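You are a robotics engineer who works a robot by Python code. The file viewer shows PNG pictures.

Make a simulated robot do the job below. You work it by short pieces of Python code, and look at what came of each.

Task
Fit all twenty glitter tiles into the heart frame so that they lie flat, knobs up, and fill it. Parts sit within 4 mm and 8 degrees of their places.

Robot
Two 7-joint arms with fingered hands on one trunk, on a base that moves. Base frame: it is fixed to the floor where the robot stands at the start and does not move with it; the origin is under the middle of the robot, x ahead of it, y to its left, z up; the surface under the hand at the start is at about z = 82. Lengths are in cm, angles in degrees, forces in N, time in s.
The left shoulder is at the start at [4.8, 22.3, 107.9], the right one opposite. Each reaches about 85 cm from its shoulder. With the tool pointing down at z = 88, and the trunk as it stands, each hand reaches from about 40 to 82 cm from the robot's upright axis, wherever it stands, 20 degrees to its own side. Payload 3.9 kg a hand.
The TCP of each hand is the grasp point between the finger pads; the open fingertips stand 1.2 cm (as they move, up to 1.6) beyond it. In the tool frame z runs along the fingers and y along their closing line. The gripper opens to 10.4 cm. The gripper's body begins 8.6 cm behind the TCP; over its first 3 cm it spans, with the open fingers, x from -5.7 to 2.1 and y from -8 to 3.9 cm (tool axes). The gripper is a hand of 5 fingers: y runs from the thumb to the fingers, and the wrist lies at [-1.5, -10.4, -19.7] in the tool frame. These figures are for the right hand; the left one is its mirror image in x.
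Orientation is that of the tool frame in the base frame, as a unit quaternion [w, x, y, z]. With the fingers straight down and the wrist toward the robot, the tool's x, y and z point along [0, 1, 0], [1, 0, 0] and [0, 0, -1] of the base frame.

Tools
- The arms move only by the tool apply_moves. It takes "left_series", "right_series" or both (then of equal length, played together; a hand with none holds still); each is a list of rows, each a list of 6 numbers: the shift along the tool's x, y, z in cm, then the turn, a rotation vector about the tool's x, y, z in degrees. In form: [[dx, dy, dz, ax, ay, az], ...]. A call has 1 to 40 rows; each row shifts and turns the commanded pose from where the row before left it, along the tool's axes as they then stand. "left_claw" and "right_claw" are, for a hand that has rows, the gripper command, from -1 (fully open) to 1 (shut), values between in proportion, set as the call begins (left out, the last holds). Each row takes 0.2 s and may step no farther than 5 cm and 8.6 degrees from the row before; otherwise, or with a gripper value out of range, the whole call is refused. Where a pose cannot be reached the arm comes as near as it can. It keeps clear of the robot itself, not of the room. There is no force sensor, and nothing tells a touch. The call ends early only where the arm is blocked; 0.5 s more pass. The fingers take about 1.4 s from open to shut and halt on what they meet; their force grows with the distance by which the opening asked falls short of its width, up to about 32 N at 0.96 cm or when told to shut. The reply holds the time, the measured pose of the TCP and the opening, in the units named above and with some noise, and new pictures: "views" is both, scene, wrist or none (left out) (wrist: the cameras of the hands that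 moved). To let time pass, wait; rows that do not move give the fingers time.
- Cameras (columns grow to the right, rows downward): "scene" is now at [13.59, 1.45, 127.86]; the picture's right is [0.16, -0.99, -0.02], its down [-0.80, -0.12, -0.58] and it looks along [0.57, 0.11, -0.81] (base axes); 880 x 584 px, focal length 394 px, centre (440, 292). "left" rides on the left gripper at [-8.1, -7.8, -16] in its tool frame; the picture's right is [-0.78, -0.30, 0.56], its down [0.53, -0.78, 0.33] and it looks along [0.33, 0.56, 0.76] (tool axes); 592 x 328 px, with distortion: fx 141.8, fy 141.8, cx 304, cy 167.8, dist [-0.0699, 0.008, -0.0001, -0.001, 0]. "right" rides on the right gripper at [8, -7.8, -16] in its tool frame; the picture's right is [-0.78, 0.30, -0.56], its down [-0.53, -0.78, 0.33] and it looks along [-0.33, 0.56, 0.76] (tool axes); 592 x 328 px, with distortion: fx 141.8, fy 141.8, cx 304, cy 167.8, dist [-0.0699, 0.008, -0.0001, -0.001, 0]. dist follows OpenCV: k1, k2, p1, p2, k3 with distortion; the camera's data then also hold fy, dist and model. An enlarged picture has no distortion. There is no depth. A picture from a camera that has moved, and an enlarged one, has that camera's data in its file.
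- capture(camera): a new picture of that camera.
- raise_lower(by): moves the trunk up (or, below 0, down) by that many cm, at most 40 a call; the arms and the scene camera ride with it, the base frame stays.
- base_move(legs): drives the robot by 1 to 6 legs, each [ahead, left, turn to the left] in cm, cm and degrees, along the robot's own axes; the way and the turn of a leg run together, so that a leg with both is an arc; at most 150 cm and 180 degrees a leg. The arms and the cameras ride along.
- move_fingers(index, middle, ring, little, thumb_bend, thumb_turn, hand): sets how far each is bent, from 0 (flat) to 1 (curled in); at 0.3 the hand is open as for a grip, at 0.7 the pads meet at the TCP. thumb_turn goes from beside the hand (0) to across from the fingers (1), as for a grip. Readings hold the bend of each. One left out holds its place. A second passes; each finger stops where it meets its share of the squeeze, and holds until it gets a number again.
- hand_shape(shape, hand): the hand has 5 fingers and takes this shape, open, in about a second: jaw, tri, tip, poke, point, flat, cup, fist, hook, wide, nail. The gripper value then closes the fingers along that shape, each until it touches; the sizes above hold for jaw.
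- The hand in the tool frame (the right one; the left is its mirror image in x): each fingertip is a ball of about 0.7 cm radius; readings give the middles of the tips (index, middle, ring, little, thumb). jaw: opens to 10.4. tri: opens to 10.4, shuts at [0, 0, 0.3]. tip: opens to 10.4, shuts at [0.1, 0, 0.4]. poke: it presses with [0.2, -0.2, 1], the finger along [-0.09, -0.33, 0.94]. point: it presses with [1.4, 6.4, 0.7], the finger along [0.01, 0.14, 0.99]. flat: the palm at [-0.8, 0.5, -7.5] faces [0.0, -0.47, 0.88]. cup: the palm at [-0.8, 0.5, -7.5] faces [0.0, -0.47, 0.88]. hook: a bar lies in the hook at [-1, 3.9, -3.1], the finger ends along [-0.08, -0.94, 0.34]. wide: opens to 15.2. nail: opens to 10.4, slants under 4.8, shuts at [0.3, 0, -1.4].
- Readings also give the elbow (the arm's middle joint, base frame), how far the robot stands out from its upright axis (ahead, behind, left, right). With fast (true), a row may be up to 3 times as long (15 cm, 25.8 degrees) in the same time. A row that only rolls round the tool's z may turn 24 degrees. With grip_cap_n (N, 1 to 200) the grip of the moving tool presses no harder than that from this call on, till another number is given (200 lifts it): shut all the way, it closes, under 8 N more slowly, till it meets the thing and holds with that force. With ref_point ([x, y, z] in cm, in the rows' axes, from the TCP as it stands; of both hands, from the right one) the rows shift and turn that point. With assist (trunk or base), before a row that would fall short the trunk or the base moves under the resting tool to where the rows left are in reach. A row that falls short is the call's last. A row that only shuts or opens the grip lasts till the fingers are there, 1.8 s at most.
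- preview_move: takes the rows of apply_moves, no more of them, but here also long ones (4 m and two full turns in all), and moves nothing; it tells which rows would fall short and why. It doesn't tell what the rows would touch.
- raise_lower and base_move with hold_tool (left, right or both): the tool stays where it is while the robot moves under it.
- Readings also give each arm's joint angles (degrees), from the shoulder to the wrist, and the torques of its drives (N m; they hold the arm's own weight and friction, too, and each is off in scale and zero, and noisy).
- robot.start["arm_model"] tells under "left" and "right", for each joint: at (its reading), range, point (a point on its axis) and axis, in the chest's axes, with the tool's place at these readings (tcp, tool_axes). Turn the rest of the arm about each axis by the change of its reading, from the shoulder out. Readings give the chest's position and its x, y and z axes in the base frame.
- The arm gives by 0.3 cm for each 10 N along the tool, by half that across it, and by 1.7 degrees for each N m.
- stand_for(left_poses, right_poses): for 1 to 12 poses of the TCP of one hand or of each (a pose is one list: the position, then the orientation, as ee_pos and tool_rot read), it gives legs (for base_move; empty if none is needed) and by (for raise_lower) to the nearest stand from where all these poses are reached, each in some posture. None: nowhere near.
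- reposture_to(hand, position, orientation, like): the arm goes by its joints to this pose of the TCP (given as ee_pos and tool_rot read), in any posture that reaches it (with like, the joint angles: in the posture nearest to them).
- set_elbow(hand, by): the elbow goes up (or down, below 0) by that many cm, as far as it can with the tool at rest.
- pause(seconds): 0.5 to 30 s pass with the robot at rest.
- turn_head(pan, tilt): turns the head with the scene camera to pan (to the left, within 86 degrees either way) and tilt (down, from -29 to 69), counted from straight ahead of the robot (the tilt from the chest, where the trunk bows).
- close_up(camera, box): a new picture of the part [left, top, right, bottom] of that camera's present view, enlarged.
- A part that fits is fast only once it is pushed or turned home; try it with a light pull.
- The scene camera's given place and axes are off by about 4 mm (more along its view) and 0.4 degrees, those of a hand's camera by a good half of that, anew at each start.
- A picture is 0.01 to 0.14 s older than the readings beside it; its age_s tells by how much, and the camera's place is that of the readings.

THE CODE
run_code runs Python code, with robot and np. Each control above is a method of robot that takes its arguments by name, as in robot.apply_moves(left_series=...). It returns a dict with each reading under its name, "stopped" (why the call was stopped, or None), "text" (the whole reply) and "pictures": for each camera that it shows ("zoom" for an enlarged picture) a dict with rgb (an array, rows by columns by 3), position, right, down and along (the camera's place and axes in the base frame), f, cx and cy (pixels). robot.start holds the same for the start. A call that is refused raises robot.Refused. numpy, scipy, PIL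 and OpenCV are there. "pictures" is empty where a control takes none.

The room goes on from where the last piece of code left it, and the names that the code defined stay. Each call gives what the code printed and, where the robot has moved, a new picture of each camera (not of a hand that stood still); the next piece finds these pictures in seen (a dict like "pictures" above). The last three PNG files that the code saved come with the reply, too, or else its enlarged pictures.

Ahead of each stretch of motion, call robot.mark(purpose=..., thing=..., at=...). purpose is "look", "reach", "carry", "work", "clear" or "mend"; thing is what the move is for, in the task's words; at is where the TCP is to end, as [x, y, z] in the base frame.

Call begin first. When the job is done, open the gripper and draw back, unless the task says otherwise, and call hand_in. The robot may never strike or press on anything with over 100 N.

Request:
begin()

```text
The code runs in /workdir/runs/start0.
t: 0.0
left_ee_pos: [39.39, 31.37, 106.83]
left_tool_rot: [0.001, 0.706, 0.708, 0.0]
left_grip_width: 10.37
left_shape: jaw
left_bend: [0.3, 0.3, 0.3, 0.3, 0.3, 0.97]
left_fingertips: [[-0.62, 5.78, 0.27], [1.15, 5.83, 0.39], [2.82, 5.88, -0.08], [4.31, 5.77, -1.88], [-0.04, -5.92, 0.24]]
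left_joint angles: [77.3, 63.0, -20.1, 125.9, 79.6, -115.2, 45.8]
left_joint torques: [8.62, 2.85, 3.98, -1.4, -0.46, 0.59, 0.02]
left_elbow: [19.91, 50.91, 104.53]
right_ee_pos: [42.68, -9.61, 107.67]
right_tool_rot: [0.0, 0.707, 0.707, -0.001]
right_grip_width: 10.36
right_shape: jaw
right_bend: [0.3, 0.3, 0.3, 0.3, 0.3, 0.97]
right_fingertips: [[0.66, 5.83, 0.33], [-1.09, 5.92, 0.4], [-2.79, 5.89, -0.04], [-4.29, 5.64, -1.87], [0.04, -5.85, 0.17]]
right_joint angles: [105.6, 31.1, -57.7, 119.2, 74.8, -115.2, 77.7]
right_joint torques: [13.82, 0.7, 7.84, -2.37, -0.71, 0.1, -0.14]
right_elbow: [33.19, -37.79, 113.11]
trunk travel left (down, up): [-20.0, 19.1]
robot x, y, heading: [0.21, -0.31, -0.2]
stands out: [50.2, 41.5, 59.3, 45.1]
chest position: [0.9, 0.19, 108.33]
chest axes: [[0.9912, -0.0001, -0.1325], [0.0, 1.0, -0.001], [0.1325, 0.001, 0.9912]]
head pan, tilt: [9.4, 46.9]
at 0 s; pictures: scene, right, left
```

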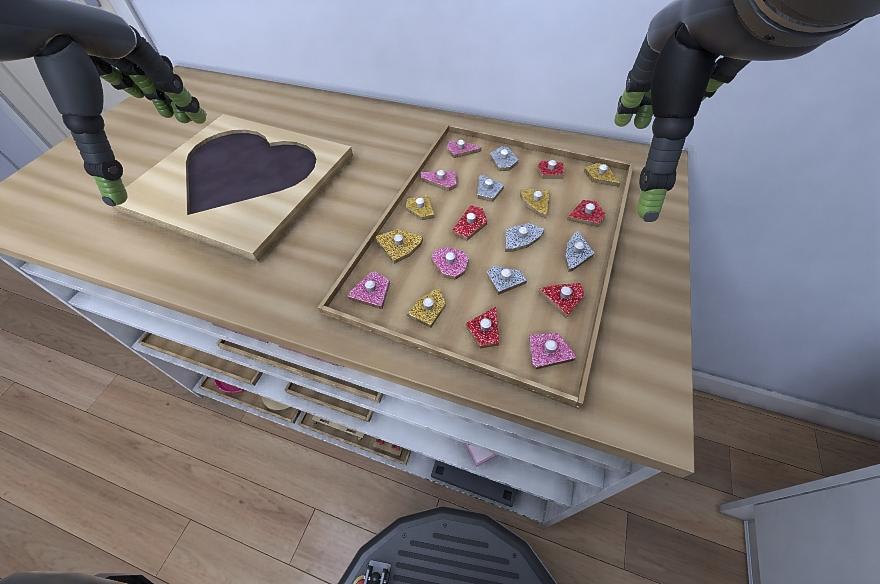

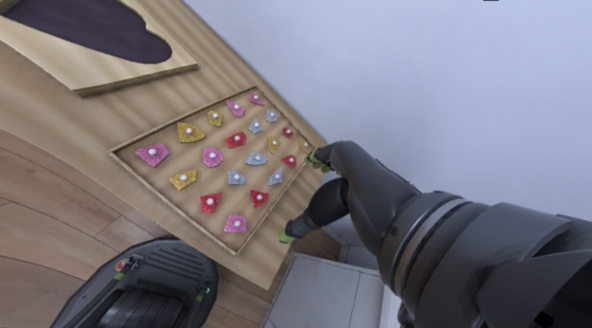

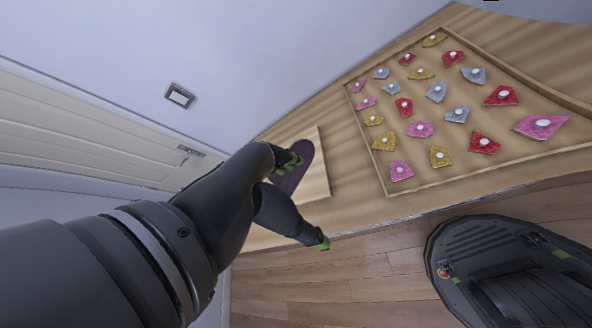

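```python
print(robot.start.keys())
for k,v in robot.start['pictures'].items():
    print(k,{a:(b if a!='rgb' else b.shape) for a,b in v.items()})
print(robot.start['arm_model'])
r=robot.close_up(camera='scene',box=[110,100,370,272])
print(r['text'])
z=r['pictures']['zoom']
print({a:(b if a!='rgb' else b.shape) for a,b in z.items()})
Z_heart=z
r=robot.close_up(camera='scene',box=[310,115,650,415])
z=r['pictures']['zoom']
print({a:(b if a!='rgb' else b.shape) for a,b in z.items()})
Z_tray=z
```

```text
dict_keys(['stopped', 'text', 't', 'left_ee_pos', 'left_tool_rot', 'left_grip_width', 'left_shape', 'left_bend', 'left_fingertips', 'left_joint angles', 'left_joint torques', 'left_elbow', 'right_ee_pos', 'right_tool_rot', 'right_grip_width', 'right_shape', 'right_bend', 'right_fingertips', 'right_joint angles', 'right_joint torques', 'right_elbow', 'trunk travel left (down, up)', 'robot x, y, heading', 'stands out', 'chest position', 'chest axes', 'head pan, tilt', 'pictures', 'arm_model'])
scene {'position': array([ 13.59,   1.45, 127.86]), 'right': array([ 0.1622, -0.9865, -0.0207]), 'down': array([-0.8048, -0.1201, -0.5812]), 'along': array([ 0.5709,  0.1109, -0.8135]), 'f': 394.5, 'cx': 440.0, 'cy': 292.0, 'age_s': 0.071, 'rgb': (584, 880, 3)}
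right {'position': array([ 34.81,  -1.44, 123.62]), 'right': array([ 0.296, -0.776,  0.557]), 'down': array([-0.7771, -0.5347, -0.332 ]), 'along': array([ 0.5554, -0.3346, -0.7612]), 'f': 141.8, 'cx': 304.0, 'cy': 167.8, 'fy': 141.8, 'dist': array([-0.0699,  0.008 , -0.0001, -0.001 ,  0.    ]), 'model': 'radial', 'age_s': 0.089, 'rgb': (328, 592, 3)}
left {'position': array([ 31.56,  23.42, 122.66]), 'right': array([-0.2963, -0.7761, -0.5567]), 'down': array([-0.7765,  0.5351, -0.3328]), 'along': array([ 0.5562,  0.3336, -0.7612]), 'f': 141.8, 'cx': 304.0, 'cy': 167.8, 'fy': 141.8, 'dist': array([-0.0699,  0.008 , -0.0001, -0.001 ,  0.    ]), 'model': 'radial', 'age_s': 0.084, 'rgb': (328, 592, 3)}
{'left': {'at': [77.27, 63.04, -20.12, 125.9, 79.61, -115.18, 45.82], 'range': [[-66.0, 170.0], [-23.0, 147.0], [-147.0, 147.0], [2.0, 144.0], [-164.0, 164.0], [-115.0, 115.0], [-172.0, 172.0]], 'point': [[3.85, 15.25, 0.06], [3.85, 22.2, 0.07], [8.2, 30.96, -0.9], [19.35, 51.09, -1.46], [22.11, 46.06, 6.59], [25.18, 32.7, 21.92], [29.05, 32.71, 18.0]], 'axis': [[0.0001, -1.0, -0.001], [0.2191, -0.0009, 0.9757], [-0.4422, -0.8915, 0.0985], [0.7413, -0.4251, -0.5195], [-0.1497, 0.6497, -0.7453], [-0.5098, -0.6965, -0.5049], [-0.703, -0.001, 0.7112]], 'slides': [False, False, False, False, False, False, False], 'tcp': [38.17, 31.22, 3.76], 'tool_axes': [[-0.0003, 1.0, 0.001], [0.9911, 0.0002, 0.1334], [0.1334, 0.0011, -0.9911]]}, 'right': {'at': [105.58, 31.06, -57.75, 119.24, 74.79, -115.19, 77.72], 'range': [[-66.0, 170.0], [-23.0, 147.0], [-147.0, 147.0], [2.0, 144.0], [-164.0, 164.0], [-115.0, 115.0], [-172.0, 172.0]], 'point': [[3.86, -15.46, 0.03], [3.86, -22.41, 0.03], [11.97, -27.48, 2.29], [31.44, -37.87, 8.85], [31.58, -29.51, 14.11], [28.24, -11.34, 23.14], [32.11, -11.34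, 19.23]], 'axis': [[0.0001, -1.0, -0.001], [0.2698, 0.001, -0.9629], [0.825, -0.516, 0.2306], [-0.4932, -0.458, 0.7396], [-0.1621, 0.8837, 0.4391], [0.6954, -0.2134, 0.6862], [0.7025, 0.0008, -0.7117]], 'slides': [False, False, False, False, False, False, False], 'tcp': [41.21, -9.82, 4.98], 'tool_axes': [[-0.0001, 1.0, 0.0011], [0.9912, -0.0001, 0.1327], [0.1327, 0.0011, -0.9912]]}}
3.38 times; it has an f, cx and cy of its own
{'position': array([ 13.59,   1.45, 127.86]), 'right': array([ 0.1622, -0.9865, -0.0207]), 'down': array([-0.8048, -0.1201, -0.5812]), 'along': array([ 0.5709,  0.1109, -0.8135]), 'f': 1335.3, 'cx': 1116.9, 'cy': 650.8, 'age_s': 0.071, 'rgb': (584, 880, 3)}
{'position': array([ 13.59,   1.45, 127.86]), 'right': array([ 0.1622, -0.9865, -0.0207]), 'down': array([-0.8048, -0.1201, -0.5812]), 'along': array([ 0.5709,  0.1109, -0.8135]), 'f': 768.0, 'cx': 362.1, 'cy': 344.6, 'age_s': 0.071, 'rgb': (584, 880, 3)}
at 0 s; pictures: 002_zoom.png, 003_zoom.png
```

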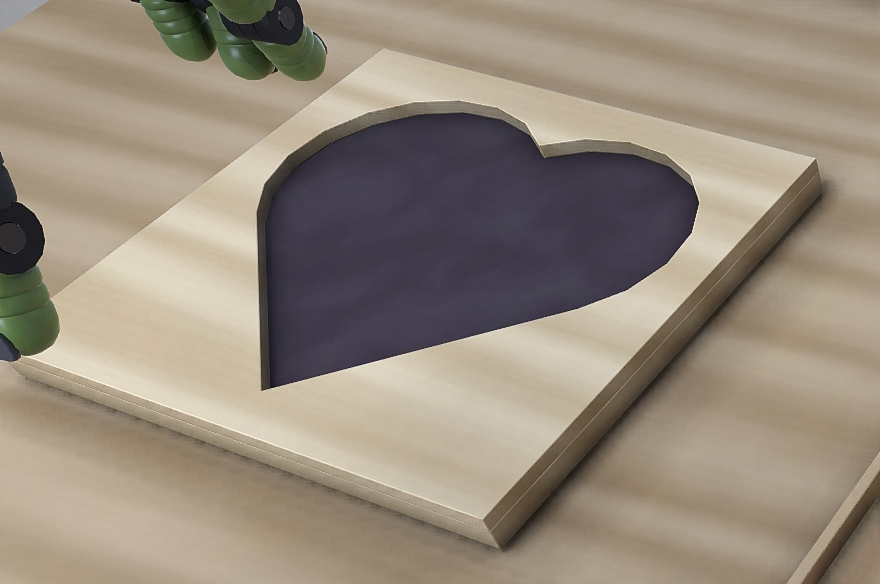

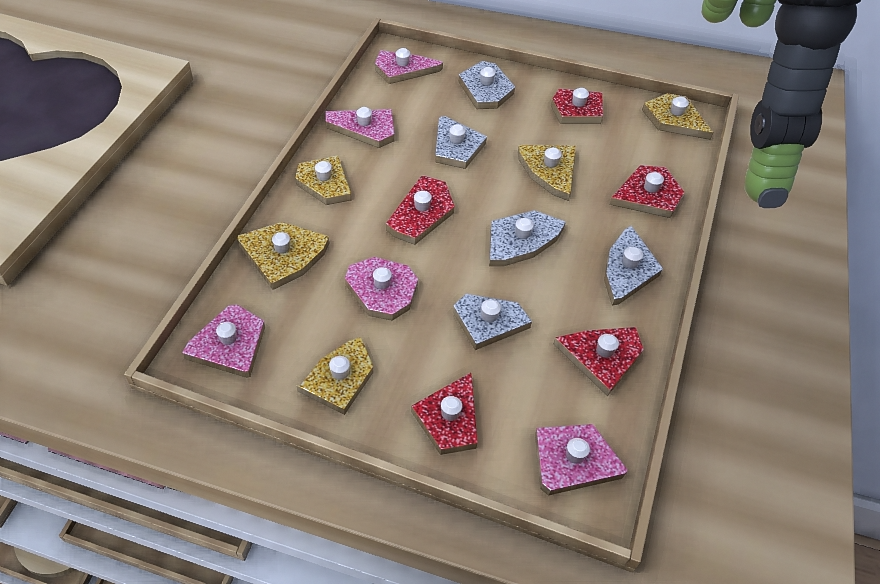

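```python
import cv2, pickle, os, time
from PIL import Image
from scipy.spatial.transform import Rotation as Rot
print(os.getcwd())
def ray(c,uv):
    uv=np.atleast_2d(np.array(uv,float))
    if 'dist' in c and c['dist'] is not None:
        K=np.array([[c['f'],0,c['cx']],[0,c.get('fy',c['f']),c['cy']],[0,0,1]])
        n=cv2.undistortPointsIter(uv.reshape(-1,1,2),K,np.array(c['dist']),None,None,(3,100,1e-9)).reshape(-1,2)
    else:
        n=(uv-[c['cx'],c['cy']])/c['f']
    d=n[:,:1]*c['right']+n[:,1:]*c['down']+c['along']
    return d
def bp(c,uv,z):
    d=ray(c,uv); p=np.array(c['position'])
    t=(z-p[2])/d[:,2]
    return p+d*t[:,None]
def proj(c,P):
    P=np.atleast_2d(np.array(P,float))-c['position']
    M=np.linalg.inv(np.array([c['right'],c['down'],c['along']]).T)
    Q=P@M.T
    x=Q[:,0]/Q[:,2]; y=Q[:,1]/Q[:,2]
    if 'dist' in c and c['dist'] is not None:
        k1,k2,p1,p2,k3=c['dist']; r2=x*x+y*y
        s=1+k1*r2+k2*r2*r2+k3*r2**3
        x,y=x*s+2*p1*x*y+p2*(r2+2*x*x), y*s+p1*(r2+2*y*y)+2*p2*x*y
    return np.c_[x*c['f']+c['cx'],y*c.get('fy',c['f'])+c['cy']]
def save(name,img):
    Image.fromarray(np.ascontiguousarray(img).astype(np.uint8)).save(name)
S0=robot.start['pictures']
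# mosaic at 6x
def mosaic(cam,box,base,zoom=6):
    H,W=base['rgb'].shape[:2]
    w=W/zoom;h=H/zoom
    out=[]
    nx=int(np.ceil((box[2]-box[0]-10)/(w-10))); ny=int(np.ceil((box[3]-box[1]-10)/(h-10)))
    for j in range(ny):
        for i in range(nx):
            l=box[0]+i*(w-10); t=box[1]+j*(h-10)
            r=robot.close_up(camera=cam,box=[l,t,l+w,t+h])
            out.append(r['pictures']['zoom'])
    return out
t0=time.time()
MT=mosaic('scene',[315,118,640,412],S0['scene'])
MH=mosaic('scene',[110,105,360,270],S0['scene'])
print(len(MT),len(MH),time.time()-t0)
for z in MT+MH: print(z['f'],z['cx'],z['cy'],z['position'],z['along'])
save('a.png',MT[4]['rgb']);save('b.png',MT[7]['rgb'])
```

```text
/workdir/runs/start0
12 4 10.039069652557373
2366.7 749.8 1043.9 [ 13.59   1.45 127.86] [ 0.5709  0.1109 -0.8135]
2368.0 -70.2 1044.4 [ 13.59   1.45 127.86] [ 0.5709  0.1109 -0.8135]
2366.7 -889.6 1043.9 [ 13.59   1.45 127.86] [ 0.5709  0.1109 -0.8135]
2365.6 749.7 519.8 [ 13.59   1.45 127.86] [ 0.5709  0.1109 -0.8135]
2365.6 -69.7 519.8 [ 13.59   1.45 127.86] [ 0.5709  0.1109 -0.8135]
2365.6 -889.0 519.8 [ 13.59   1.45 127.86] [ 0.5709  0.1109 -0.8135]
2366.7 749.8 -4.0 [ 13.59   1.45 127.86] [ 0.5709  0.1109 -0.8135]
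2368.0 -70.2 -4.2 [ 13.59   1.45 127.86] [ 0.5709  0.1109 -0.8135]
2366.7 -889.6 -4.0 [ 13.59   1.45 127.86] [ 0.5709  0.1109 -0.8135]
2366.7 749.8 -527.7 [ 13.59   1.45 127.86] [ 0.5709  0.1109 -0.8135]
2368.0 -70.2 -528.2 [ 13.59   1.45 127.86] [ 0.5709  0.1109 -0.8135]
2366.7 -889.6 -527.7 [ 13.59   1.45 127.86] [ 0.5709  0.1109 -0.8135]
2366.7 1979.6 1121.9 [ 13.59   1.45 127.86] [ 0.5709  0.1109 -0.8135]
2368.0 1160.2 1122.4 [ 13.59   1.45 127.86] [ 0.5709  0.1109 -0.8135]
2365.6 1978.8 597.8 [ 13.59   1.45 127.86] [ 0.5709  0.1109 -0.8135]
2365.6 1159.5 597.8 [ 13.59   1.45 127.86] [ 0.5709  0.1109 -0.8135]
at 0 s; pictures: a.png, b.png
```

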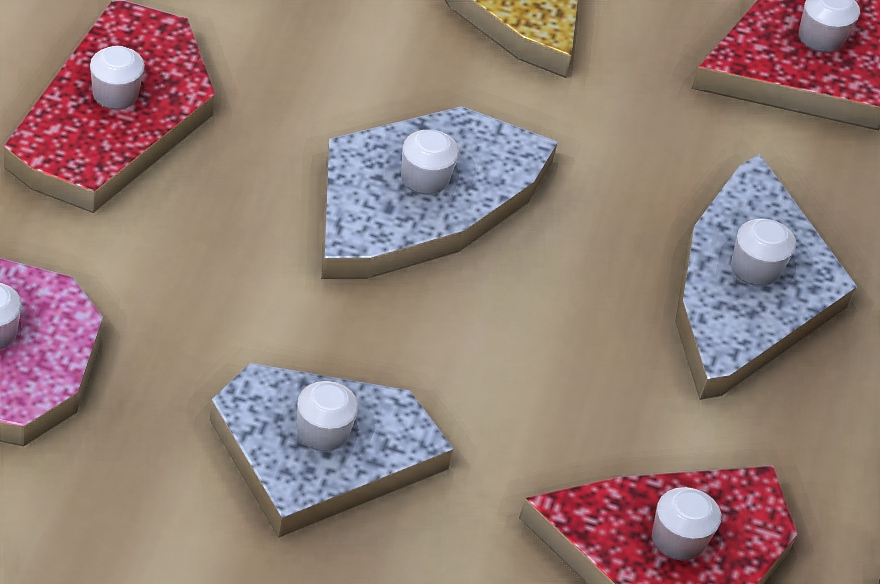

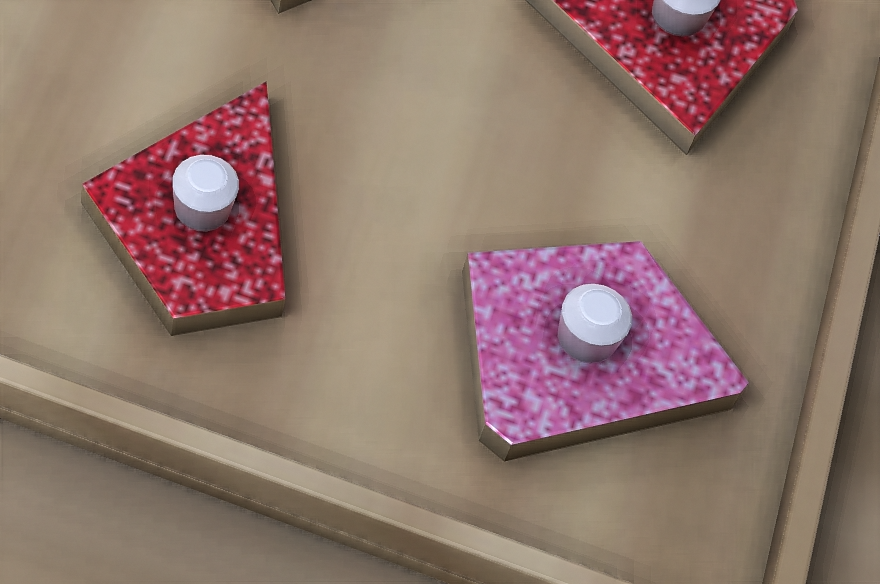

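```python
KP=np.array([(461,144),(504,153),(552,164),(603,168),(441,174),(489,183),(538,195),(590,207),(420,202),(470,217),(523,231),(579,246),(398,238),(450,256),(506,273),(566,291),(370,285),(428,302),(486,323),(551,345)],float)
COL='psrgpsgrgrssgpsrpgrp'
ZT=[]
for i,(u,v) in enumerate(KP):
    w=880/6;h=584/6
    r=robot.close_up(camera='scene',box=[u-w/2,v+4-h/2,u+w/2,v+4+h/2])
    ZT.append(r['pictures']['zoom'])
ZL=robot.close_up(camera='left',box=[330,15,592,205])['pictures']['zoom']
ZR=robot.close_up(camera='right',box=[100,75,340,265])['pictures']['zoom']
ZRh=robot.close_up(camera='right',box=[0,0,210,110])['pictures']['zoom']
for z in (ZL,ZR,ZRh): print({a:(b if a!='rgb' else b.shape) for a,b in z.items()})
save('a.png',ZL['rgb']);save('b.png',ZR['rgb']);save('c.png',ZRh['rgb'])
pickle.dump(dict(S0=S0,ZT=ZT,MT=MT,MH=MH,ZL=ZL,ZR=ZR,ZRh=ZRh,Z_heart=Z_heart,Z_tray=Z_tray),open('pics0.pkl','wb'))
```

```text
{'position': array([ 31.56,  23.42, 122.66]), 'right': array([-0.2963, -0.7761, -0.5567]), 'down': array([-0.7765,  0.5351, -0.3328]), 'along': array([ 0.5562,  0.3336, -0.7612]), 'f': 209.5, 'cx': 63.1, 'cy': 263.9, 'age_s': 0.084, 'rgb': (328, 592, 3)}
{'position': array([ 34.81,  -1.44, 123.62]), 'right': array([ 0.296, -0.776,  0.557]), 'down': array([-0.7771, -0.5347, -0.332 ]), 'along': array([ 0.5554, -0.3346, -0.7612]), 'f': 210.3, 'cx': 444.0, 'cy': 160.0, 'age_s': 0.089, 'rgb': (328, 592, 3)}
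{'position': array([ 34.81,  -1.44, 123.62]), 'right': array([ 0.296, -0.776,  0.557]), 'down': array([-0.7771, -0.5347, -0.332 ]), 'along': array([ 0.5554, -0.3346, -0.7612]), 'f': 339.3, 'cx': 826.1, 'cy': 471.7, 'age_s': 0.089, 'rgb': (328, 592, 3)}
at 0 s; pictures: a.png, b.png, c.png
```

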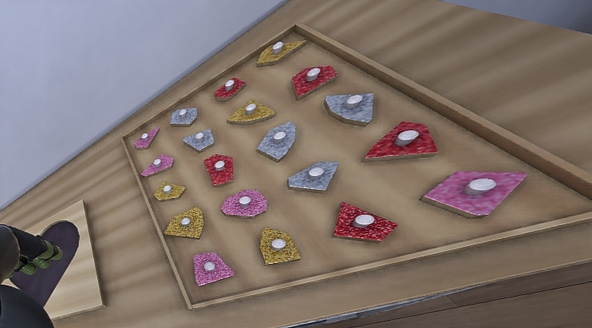

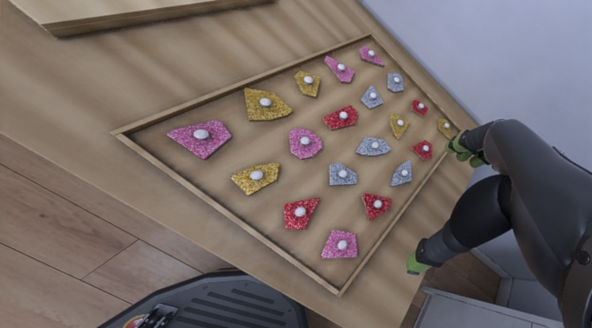

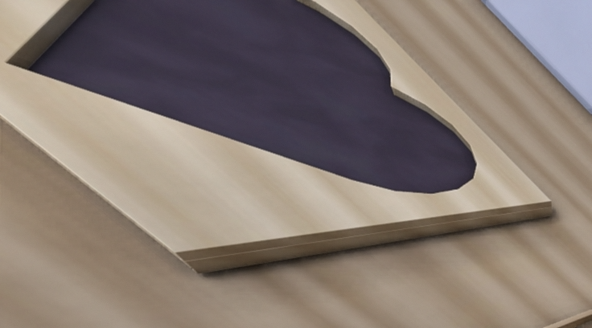

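```python
def tri(obs):
    A=np.zeros((3,3));b=np.zeros(3)
    for c,uv in obs:
        d=ray(c,uv)[0];d/=np.linalg.norm(d)
        M=np.eye(3)-np.outer(d,d);A+=M;b+=M@c['position']
    P=np.linalg.solve(A,b)
    res=[np.linalg.norm(np.cross(P-c['position'],ray(c,uv)[0]/np.linalg.norm(ray(c,uv)[0]))) for c,uv in obs]
    return P,np.round(res,2)
Lk={16:(210,265),17:(279,243),18:(365,219),19:(482,184),12:(185,220),13:(245,199),14:(316,171),15:(408,134),3:(279,45),0:(146,134),7:(314,71)}
Rk={16:(201,133),17:(257,174),18:(301,212),19:(342,245),12:(265,101),13:(305,141),14:(343,173),15:(377,204),0:(371,52),7:(425,148),3:(447,125)}
Sk={16:(226,329),17:(339,364),18:(451,404),19:(578,445),12:(281,238),13:(382,273),14:(490,305),15:(608,341),0:(402,52),7:(654,178),3:(680,102)}
for k in Lk:
    print(k,*tri([(Z_tray,Sk[k]),(ZL,Lk[k]),(ZR,Rk[k])]), tri([(ZL,Lk[k]),(ZR,Rk[k])])[0])
print(tri([(Z_heart,(262,390)),(ZRh,(7,62))]),tri([(Z_heart,(483,519)),(ZRh,(177,253))]),tri([(Z_heart,(816,157)),(ZRh,(551,202))]),tri([(Z_heart,(502,549)),(ZRh,(198,273))]))
def rectify(c,z,x0,x1,y0,y1,s):
    # image: up=+x, left=+y ; s px per cm
    H=int(round((x1-x0)*s));W=int(round((y1-y0)*s))
    X,Y=np.meshgrid(x1-(np.arange(H)+.5)/s,y1-(np.arange(W)+.5)/s,indexing='ij')
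    uv=proj(c,np.c_[X.ravel(),Y.ravel(),np.full(X.size,z)]).reshape(H,W,2).astype(np.float32)
    return cv2.remap(c['rgb'],uv[...,0]-0.5,uv[...,1]-0.5,cv2.INTER_CUBIC)
save('a.png',rectify(S0['scene'],83,20,80,-25,60,14))
```

```text
16 [43.30586831 16.62533926 85.07876757] [0.29 0.5  0.43] [43.37724955 16.57068269 84.51929671]
17 [41.61423597  8.36607279 85.09273142] [0.23 0.56 0.47] [41.65234925  8.24315043 84.62177237]
18 [39.54156054  0.67550375 85.14678443] [0.24 0.54 0.42] [39.55021671  0.45899462 84.55856214]
19 [37.65371541 -7.13465969 85.34196507] [0.19 0.55 0.37] [37.61276598 -7.26390671 84.94035594]
12 [52.22880594 14.8131883  85.07487495] [0.29 0.39 0.26] [52.38312477 14.77758205 84.51299814]
13 [49.6540782   6.68679065 85.29166006] [0.31 0.4  0.27] [49.7988042   6.54929924 84.63351842]
14 [47.81212718 -1.14172852 85.40860766] [0.22 0.49 0.3 ] [47.89189603 -1.29390448 84.92070965]
15 [45.85924098 -9.01372951 85.49155292] [0.2  0.39 0.24] [45.85228628 -9.03729801 85.27072515]
3 [ 72.04106373 -15.44614698  85.66415609] [0.34 0.46 0.19] [ 72.06821817 -15.43486614  85.43316783]
0 [75.74621595  8.77641519 85.88516543] [0.31 0.34 0.15] [76.06930477  8.71262483 85.40332883]
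7 [ 62.12766716 -12.72683503  85.7224165 ] [0.3  0.31 0.13] [ 62.10163479 -12.66566586  85.56323217]
(array([53.09537424, 49.8170426 , 84.04257176]), array([0.35, 0.35])) (array([46.97700471, 35.69772223, 84.05892327]), array([0.36, 0.36])) (array([72.96697037, 28.18119379, 85.15622013]), array([0.37, 0.37])) (array([46.92560825, 35.64690509, 82.16525945]), array([0.29, 0.29]))
at 0 s; pictures: a.png
```

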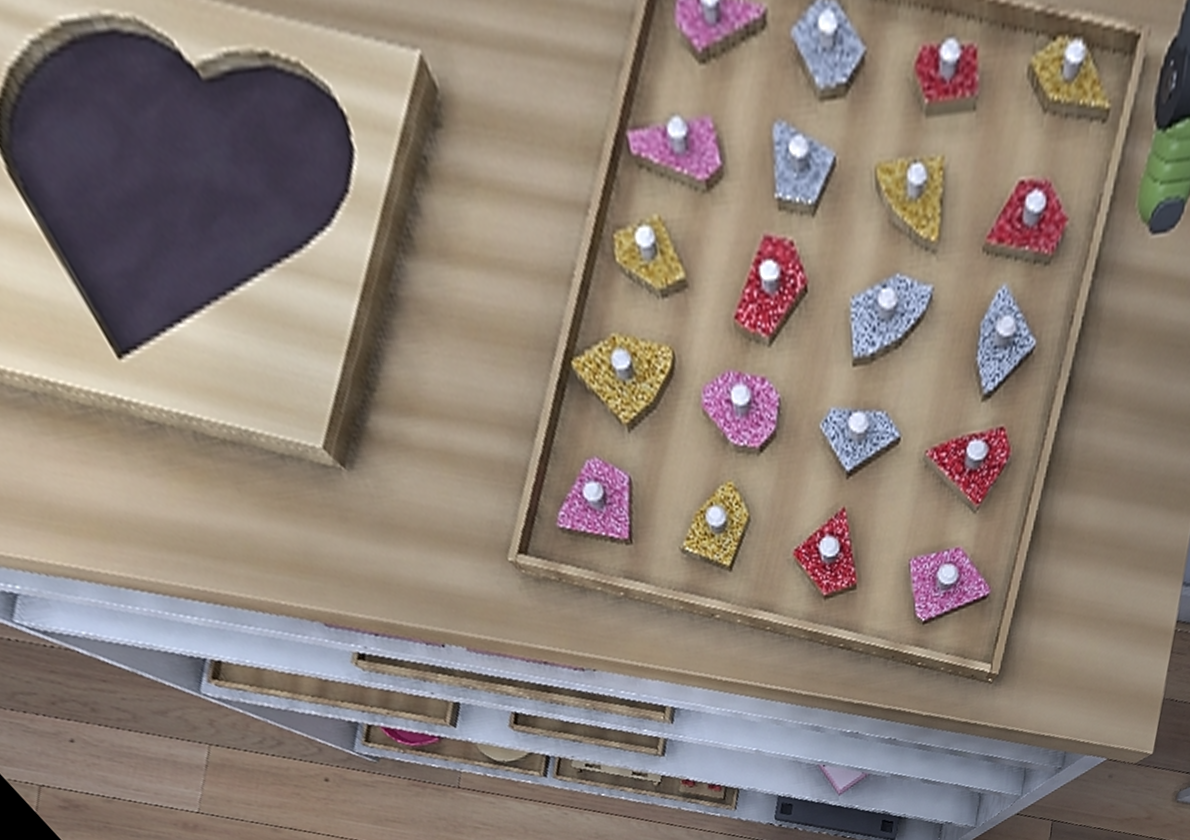

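```python
from scipy import ndimage as ndi
ZTOP=83.7
crops=[]
for i,z in enumerate(ZT):
    crops.append(z['rgb'][292-190:292+190,440-190:440+190])
for n,name in enumerate(['a.png','b.png']):
    ids=list(range(n*12,min(20,n*12+12)))
    rows=[np.hstack([crops[j] for j in ids[k:k+4]]) for k in range(0,len(ids),4)]
    save(name,np.vstack(rows))
```

```text
at 0 s; pictures: a.png, b.png
```

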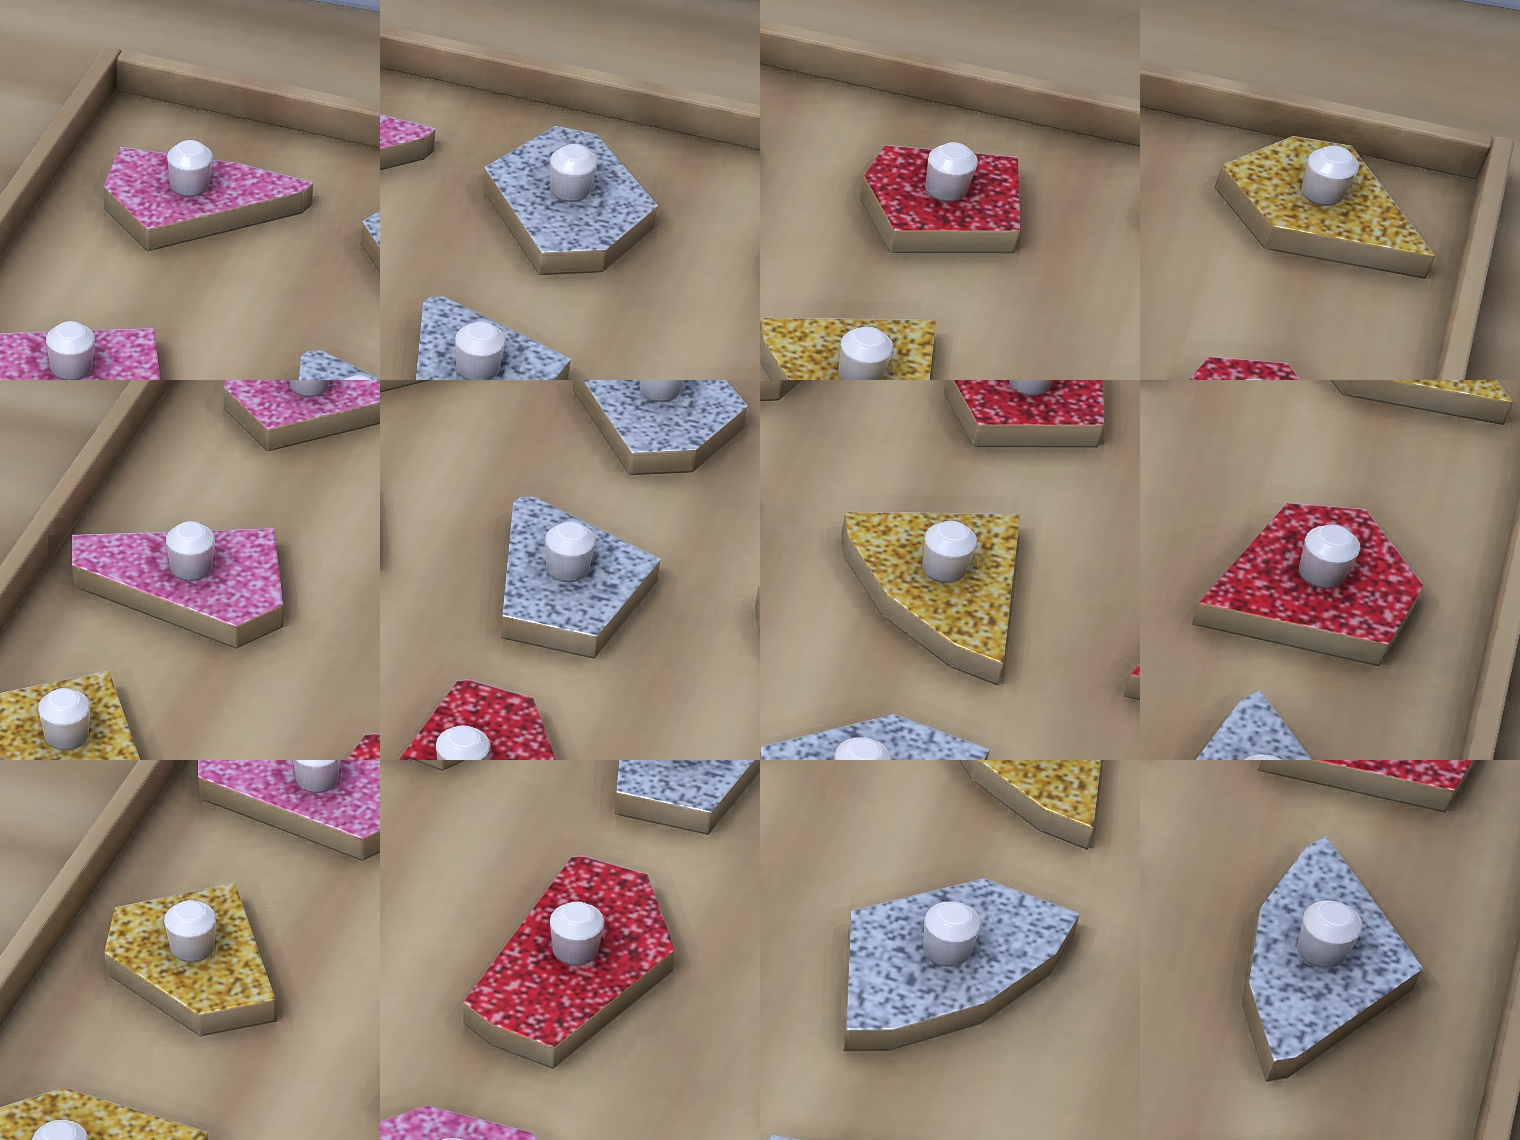

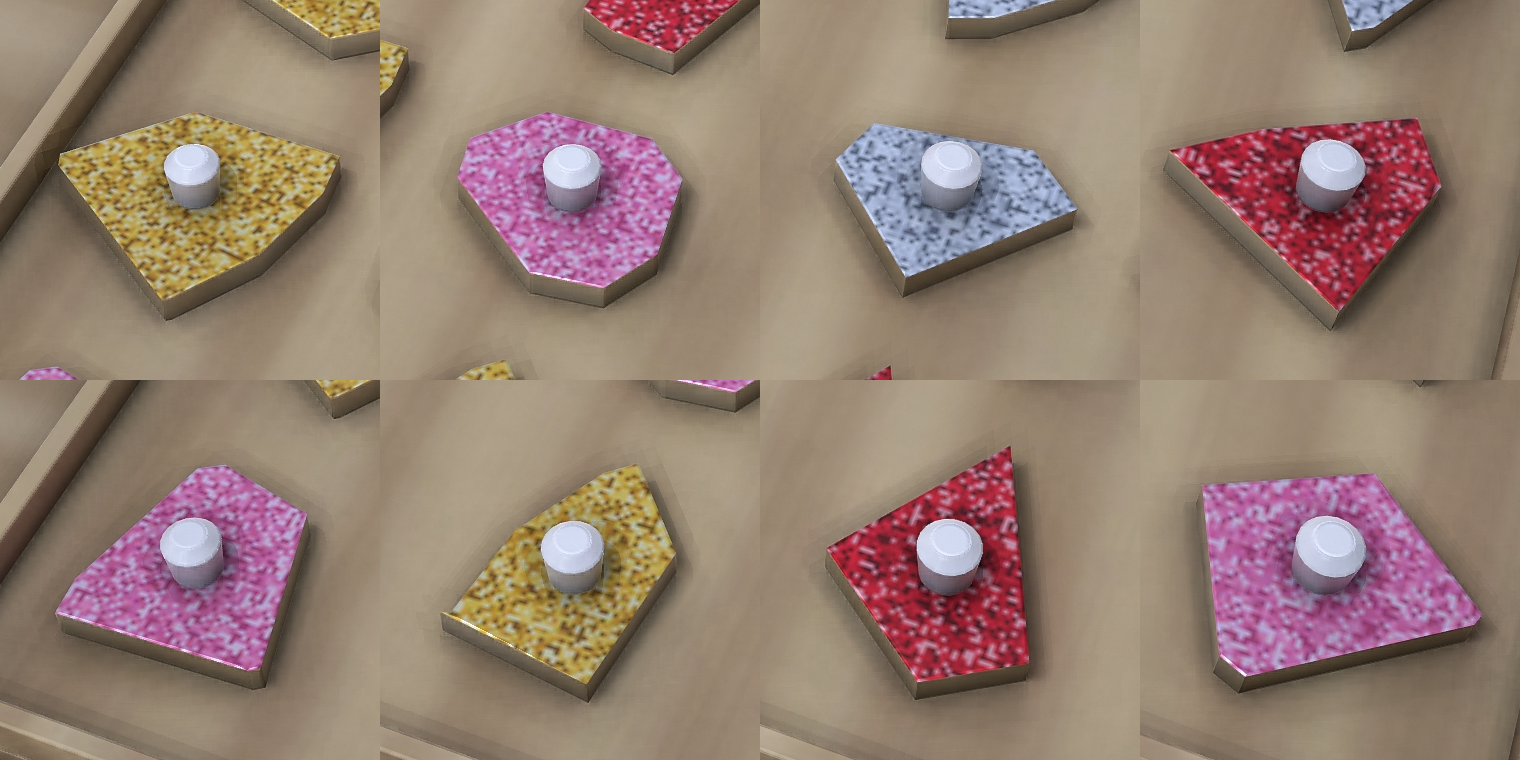

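```python
def tilemask(rgb,col):
    lab=cv2.cvtColor(rgb,cv2.COLOR_RGB2LAB).astype(np.float32)
    lab=cv2.GaussianBlur(lab,(0,0),0.7)
    L,a,b=lab[...,0],lab[...,1]-128,lab[...,2]-128
    if col in 'pr': m=a>13
    elif col=='s': m=(b<1)
    else: m=(b>27)|((L>200)&(b>10))
    return m
masks=[]
ov=[]
for i in range(20):
    rgb=ZT[i]['rgb']
    m=tilemask(rgb,COL[i]).astype(np.uint8)
    m=cv2.morphologyEx(m,cv2.MORPH_CLOSE,cv2.getStructuringElement(cv2.MORPH_ELLIPSE,(7,7)))
    m=cv2.morphologyEx(m,cv2.MORPH_OPEN,np.ones((2,2),np.uint8))
    l,n=ndi.label(m)
    sub=l[292-40:292+50,440-50:440+50]
    k=np.bincount(sub[sub>0]).argmax()
    m=ndi.binary_fill_holes(l==k)
    masks.append(m)
    im=rgb.copy()
    e=m&~ndi.binary_erosion(m)
    im[e]=(0,255,0)
    ov.append(im[292-140:292+140,440-180:440+180])
for n,name in enumerate(['a.png','b.png']):
    ids=list(range(n*12,min(20,n*12+12)))
    rows=[np.hstack([ov[j] for j in ids[k:k+4]]) for k in range(0,len(ids),4)]
    save(name,np.vstack(rows))
```

```text
at 0 s; pictures: a.png, b.png
```

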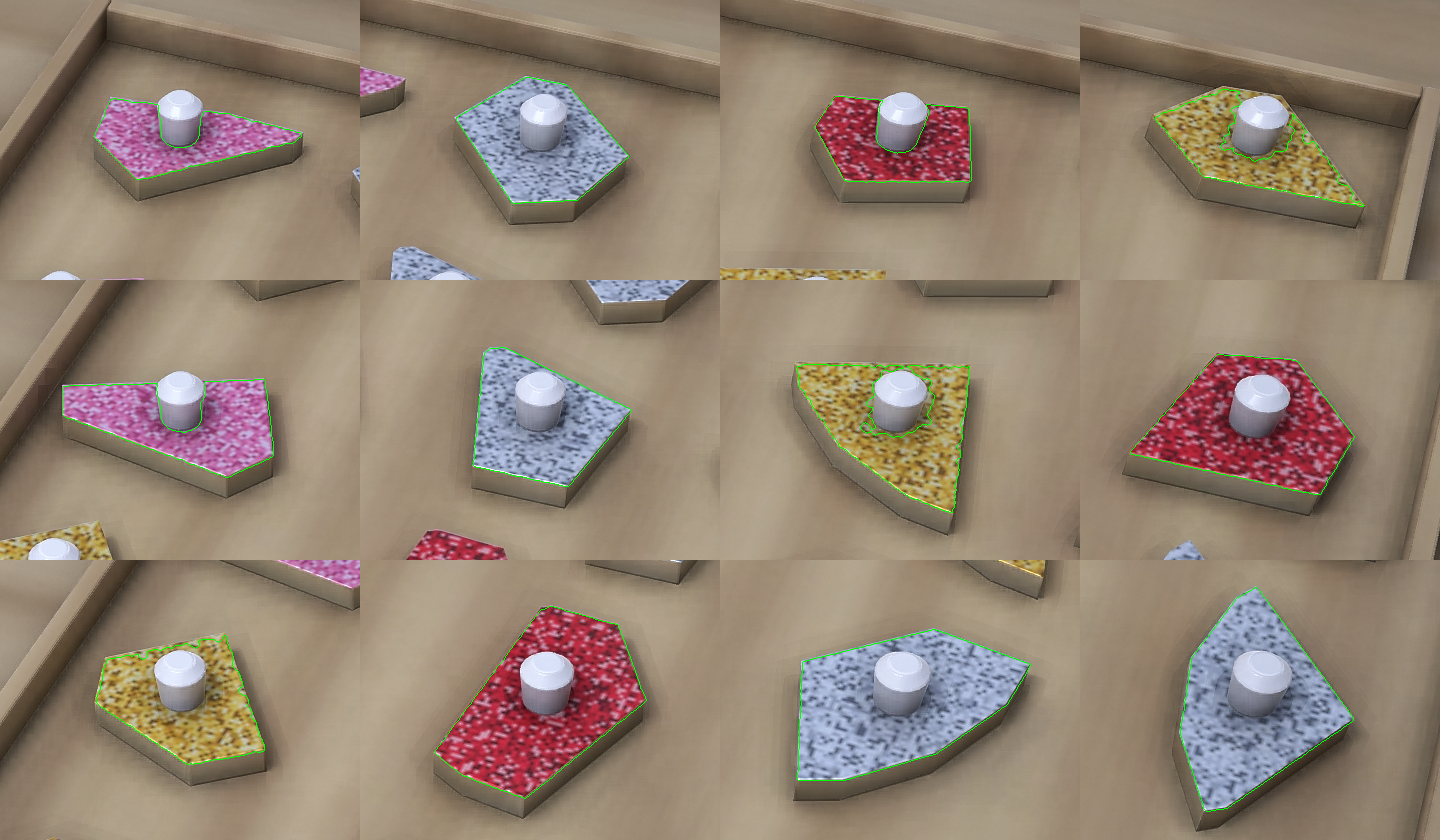

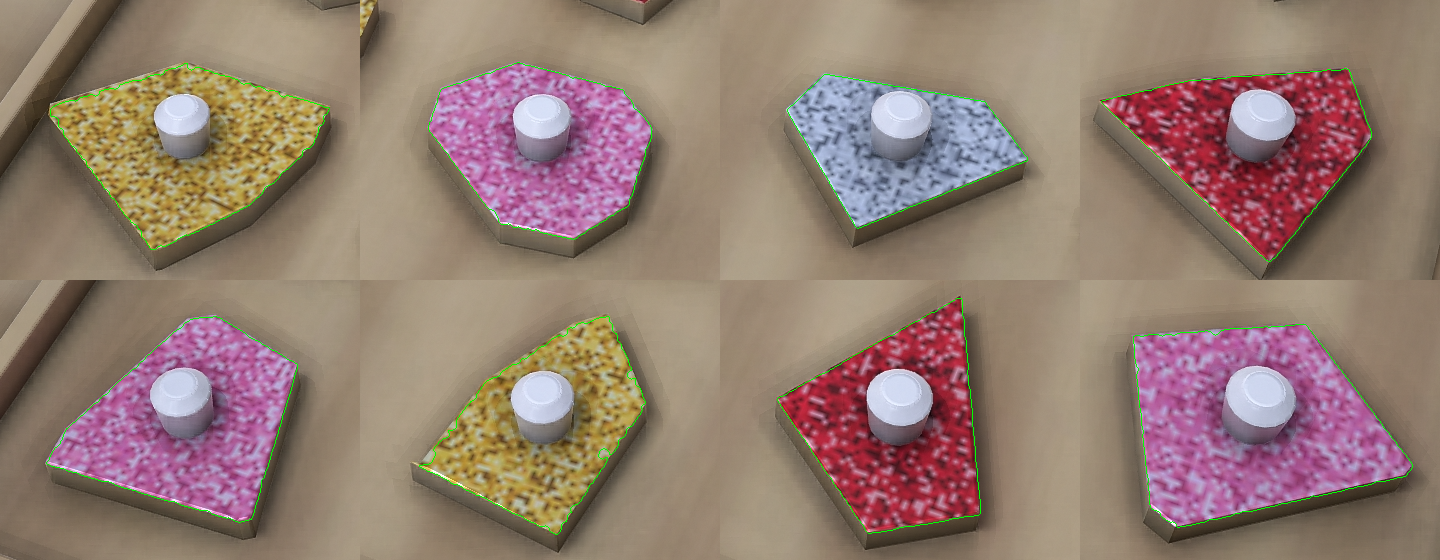

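```python
VA={0:[(121,147),(240,163),(312,183),(303,192),(147,229),(104,190)],
1:[(555,126),(597,134),(657,206),(604,250),(541,253),(484,167)],
2:[(883,145),(1018,157),(1020,229),(892,231),(864,177)],
3:[(1292,136),(1343,144),(1434,255),(1273,226),(1222,165)],
4:[(72,535),(274,528),(282,603),(238,626),(72,565)],
5:[(513,501),(520,496),(531,497),(660,559),(597,636),(503,616)],
6:[(845,512),(1020,515),(1002,662),(950,644),(885,596),(851,543)],
7:[(1286,503),(1365,509),(1423,585),(1387,644),(1198,602)],
8:[(115,907),(234,883),(274,999),(199,1014),(105,952)],
9:[(571,857),(583,856),(647,874),(674,948),(554,1047),(489,1024),(464,1002)],
10:[(851,911),(984,879),(1079,913),(1057,954),(985,1002),(892,1028),(846,1030)],
11:[(1326,837),(1422,968),(1295,1057),(1274,1060),(1249,983),(1260,907),(1305,848)],
12:[(193,113),(339,156),(327,192),(258,257),(164,300),(59,154)],
13:[(546,112),(651,138),(682,179),(657,254),(603,287),(531,272),(459,178),(467,139)],
14:[(873,123),(1036,150),(1077,209),(906,277),(836,159)],
15:[(1170,150),(1265,130),(1418,118),(1441,185),(1340,312)],
16:[(198,469),(224,465),(307,514),(262,669),(250,671),(56,612),(74,580)],
17:[(637,464),(675,552),(587,684),(442,612),(455,612),(515,531),(604,473)],
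18:[(1010,446),(1028,663),(917,682),(828,548)],
19:[(1203,486),(1375,474),(1482,615),(1474,626),(1246,677),(1219,656)]}
VPX={}
for i,v in VA.items():
    k=i%12
    VPX[i]=np.array(v,float)-[(k%4)*380,(k//4)*380]+[250,102]
ims=[]
for i in range(20):
    im=cv2.resize(ZT[i]['rgb'][292-135:292+135,440-175:440+175],None,fx=1.5,fy=1.5,interpolation=cv2.INTER_CUBIC)
    for j,p in enumerate(VPX[i]):
        q=((p-[265,157])*1.5).round().astype(int)
        cv2.circle(im,tuple(int(a) for a in q),2,(0,255,0),-1)
    cv2.putText(im,str(i),(5,25),0,0.9,(255,255,0),2)
    ims.append(im)
ZH6=robot.close_up(camera='scene',box=[178,122,178+146.67,122+97.33])['pictures']['zoom']
save('a.png',cv2.resize(ZH6['rgb'],None,fx=2,fy=2,interpolation=cv2.INTER_CUBIC))
save('b.png',np.vstack([np.hstack(ims[k:k+3]) for k in (0,3,6)]))
save('c.png',np.vstack([np.hstack([ims[j] for j in k]) for k in ((9,10,11),(12,15,16),(17,18,19))]))
```

```text
at 0 s; pictures: a.png, b.png, c.png
```

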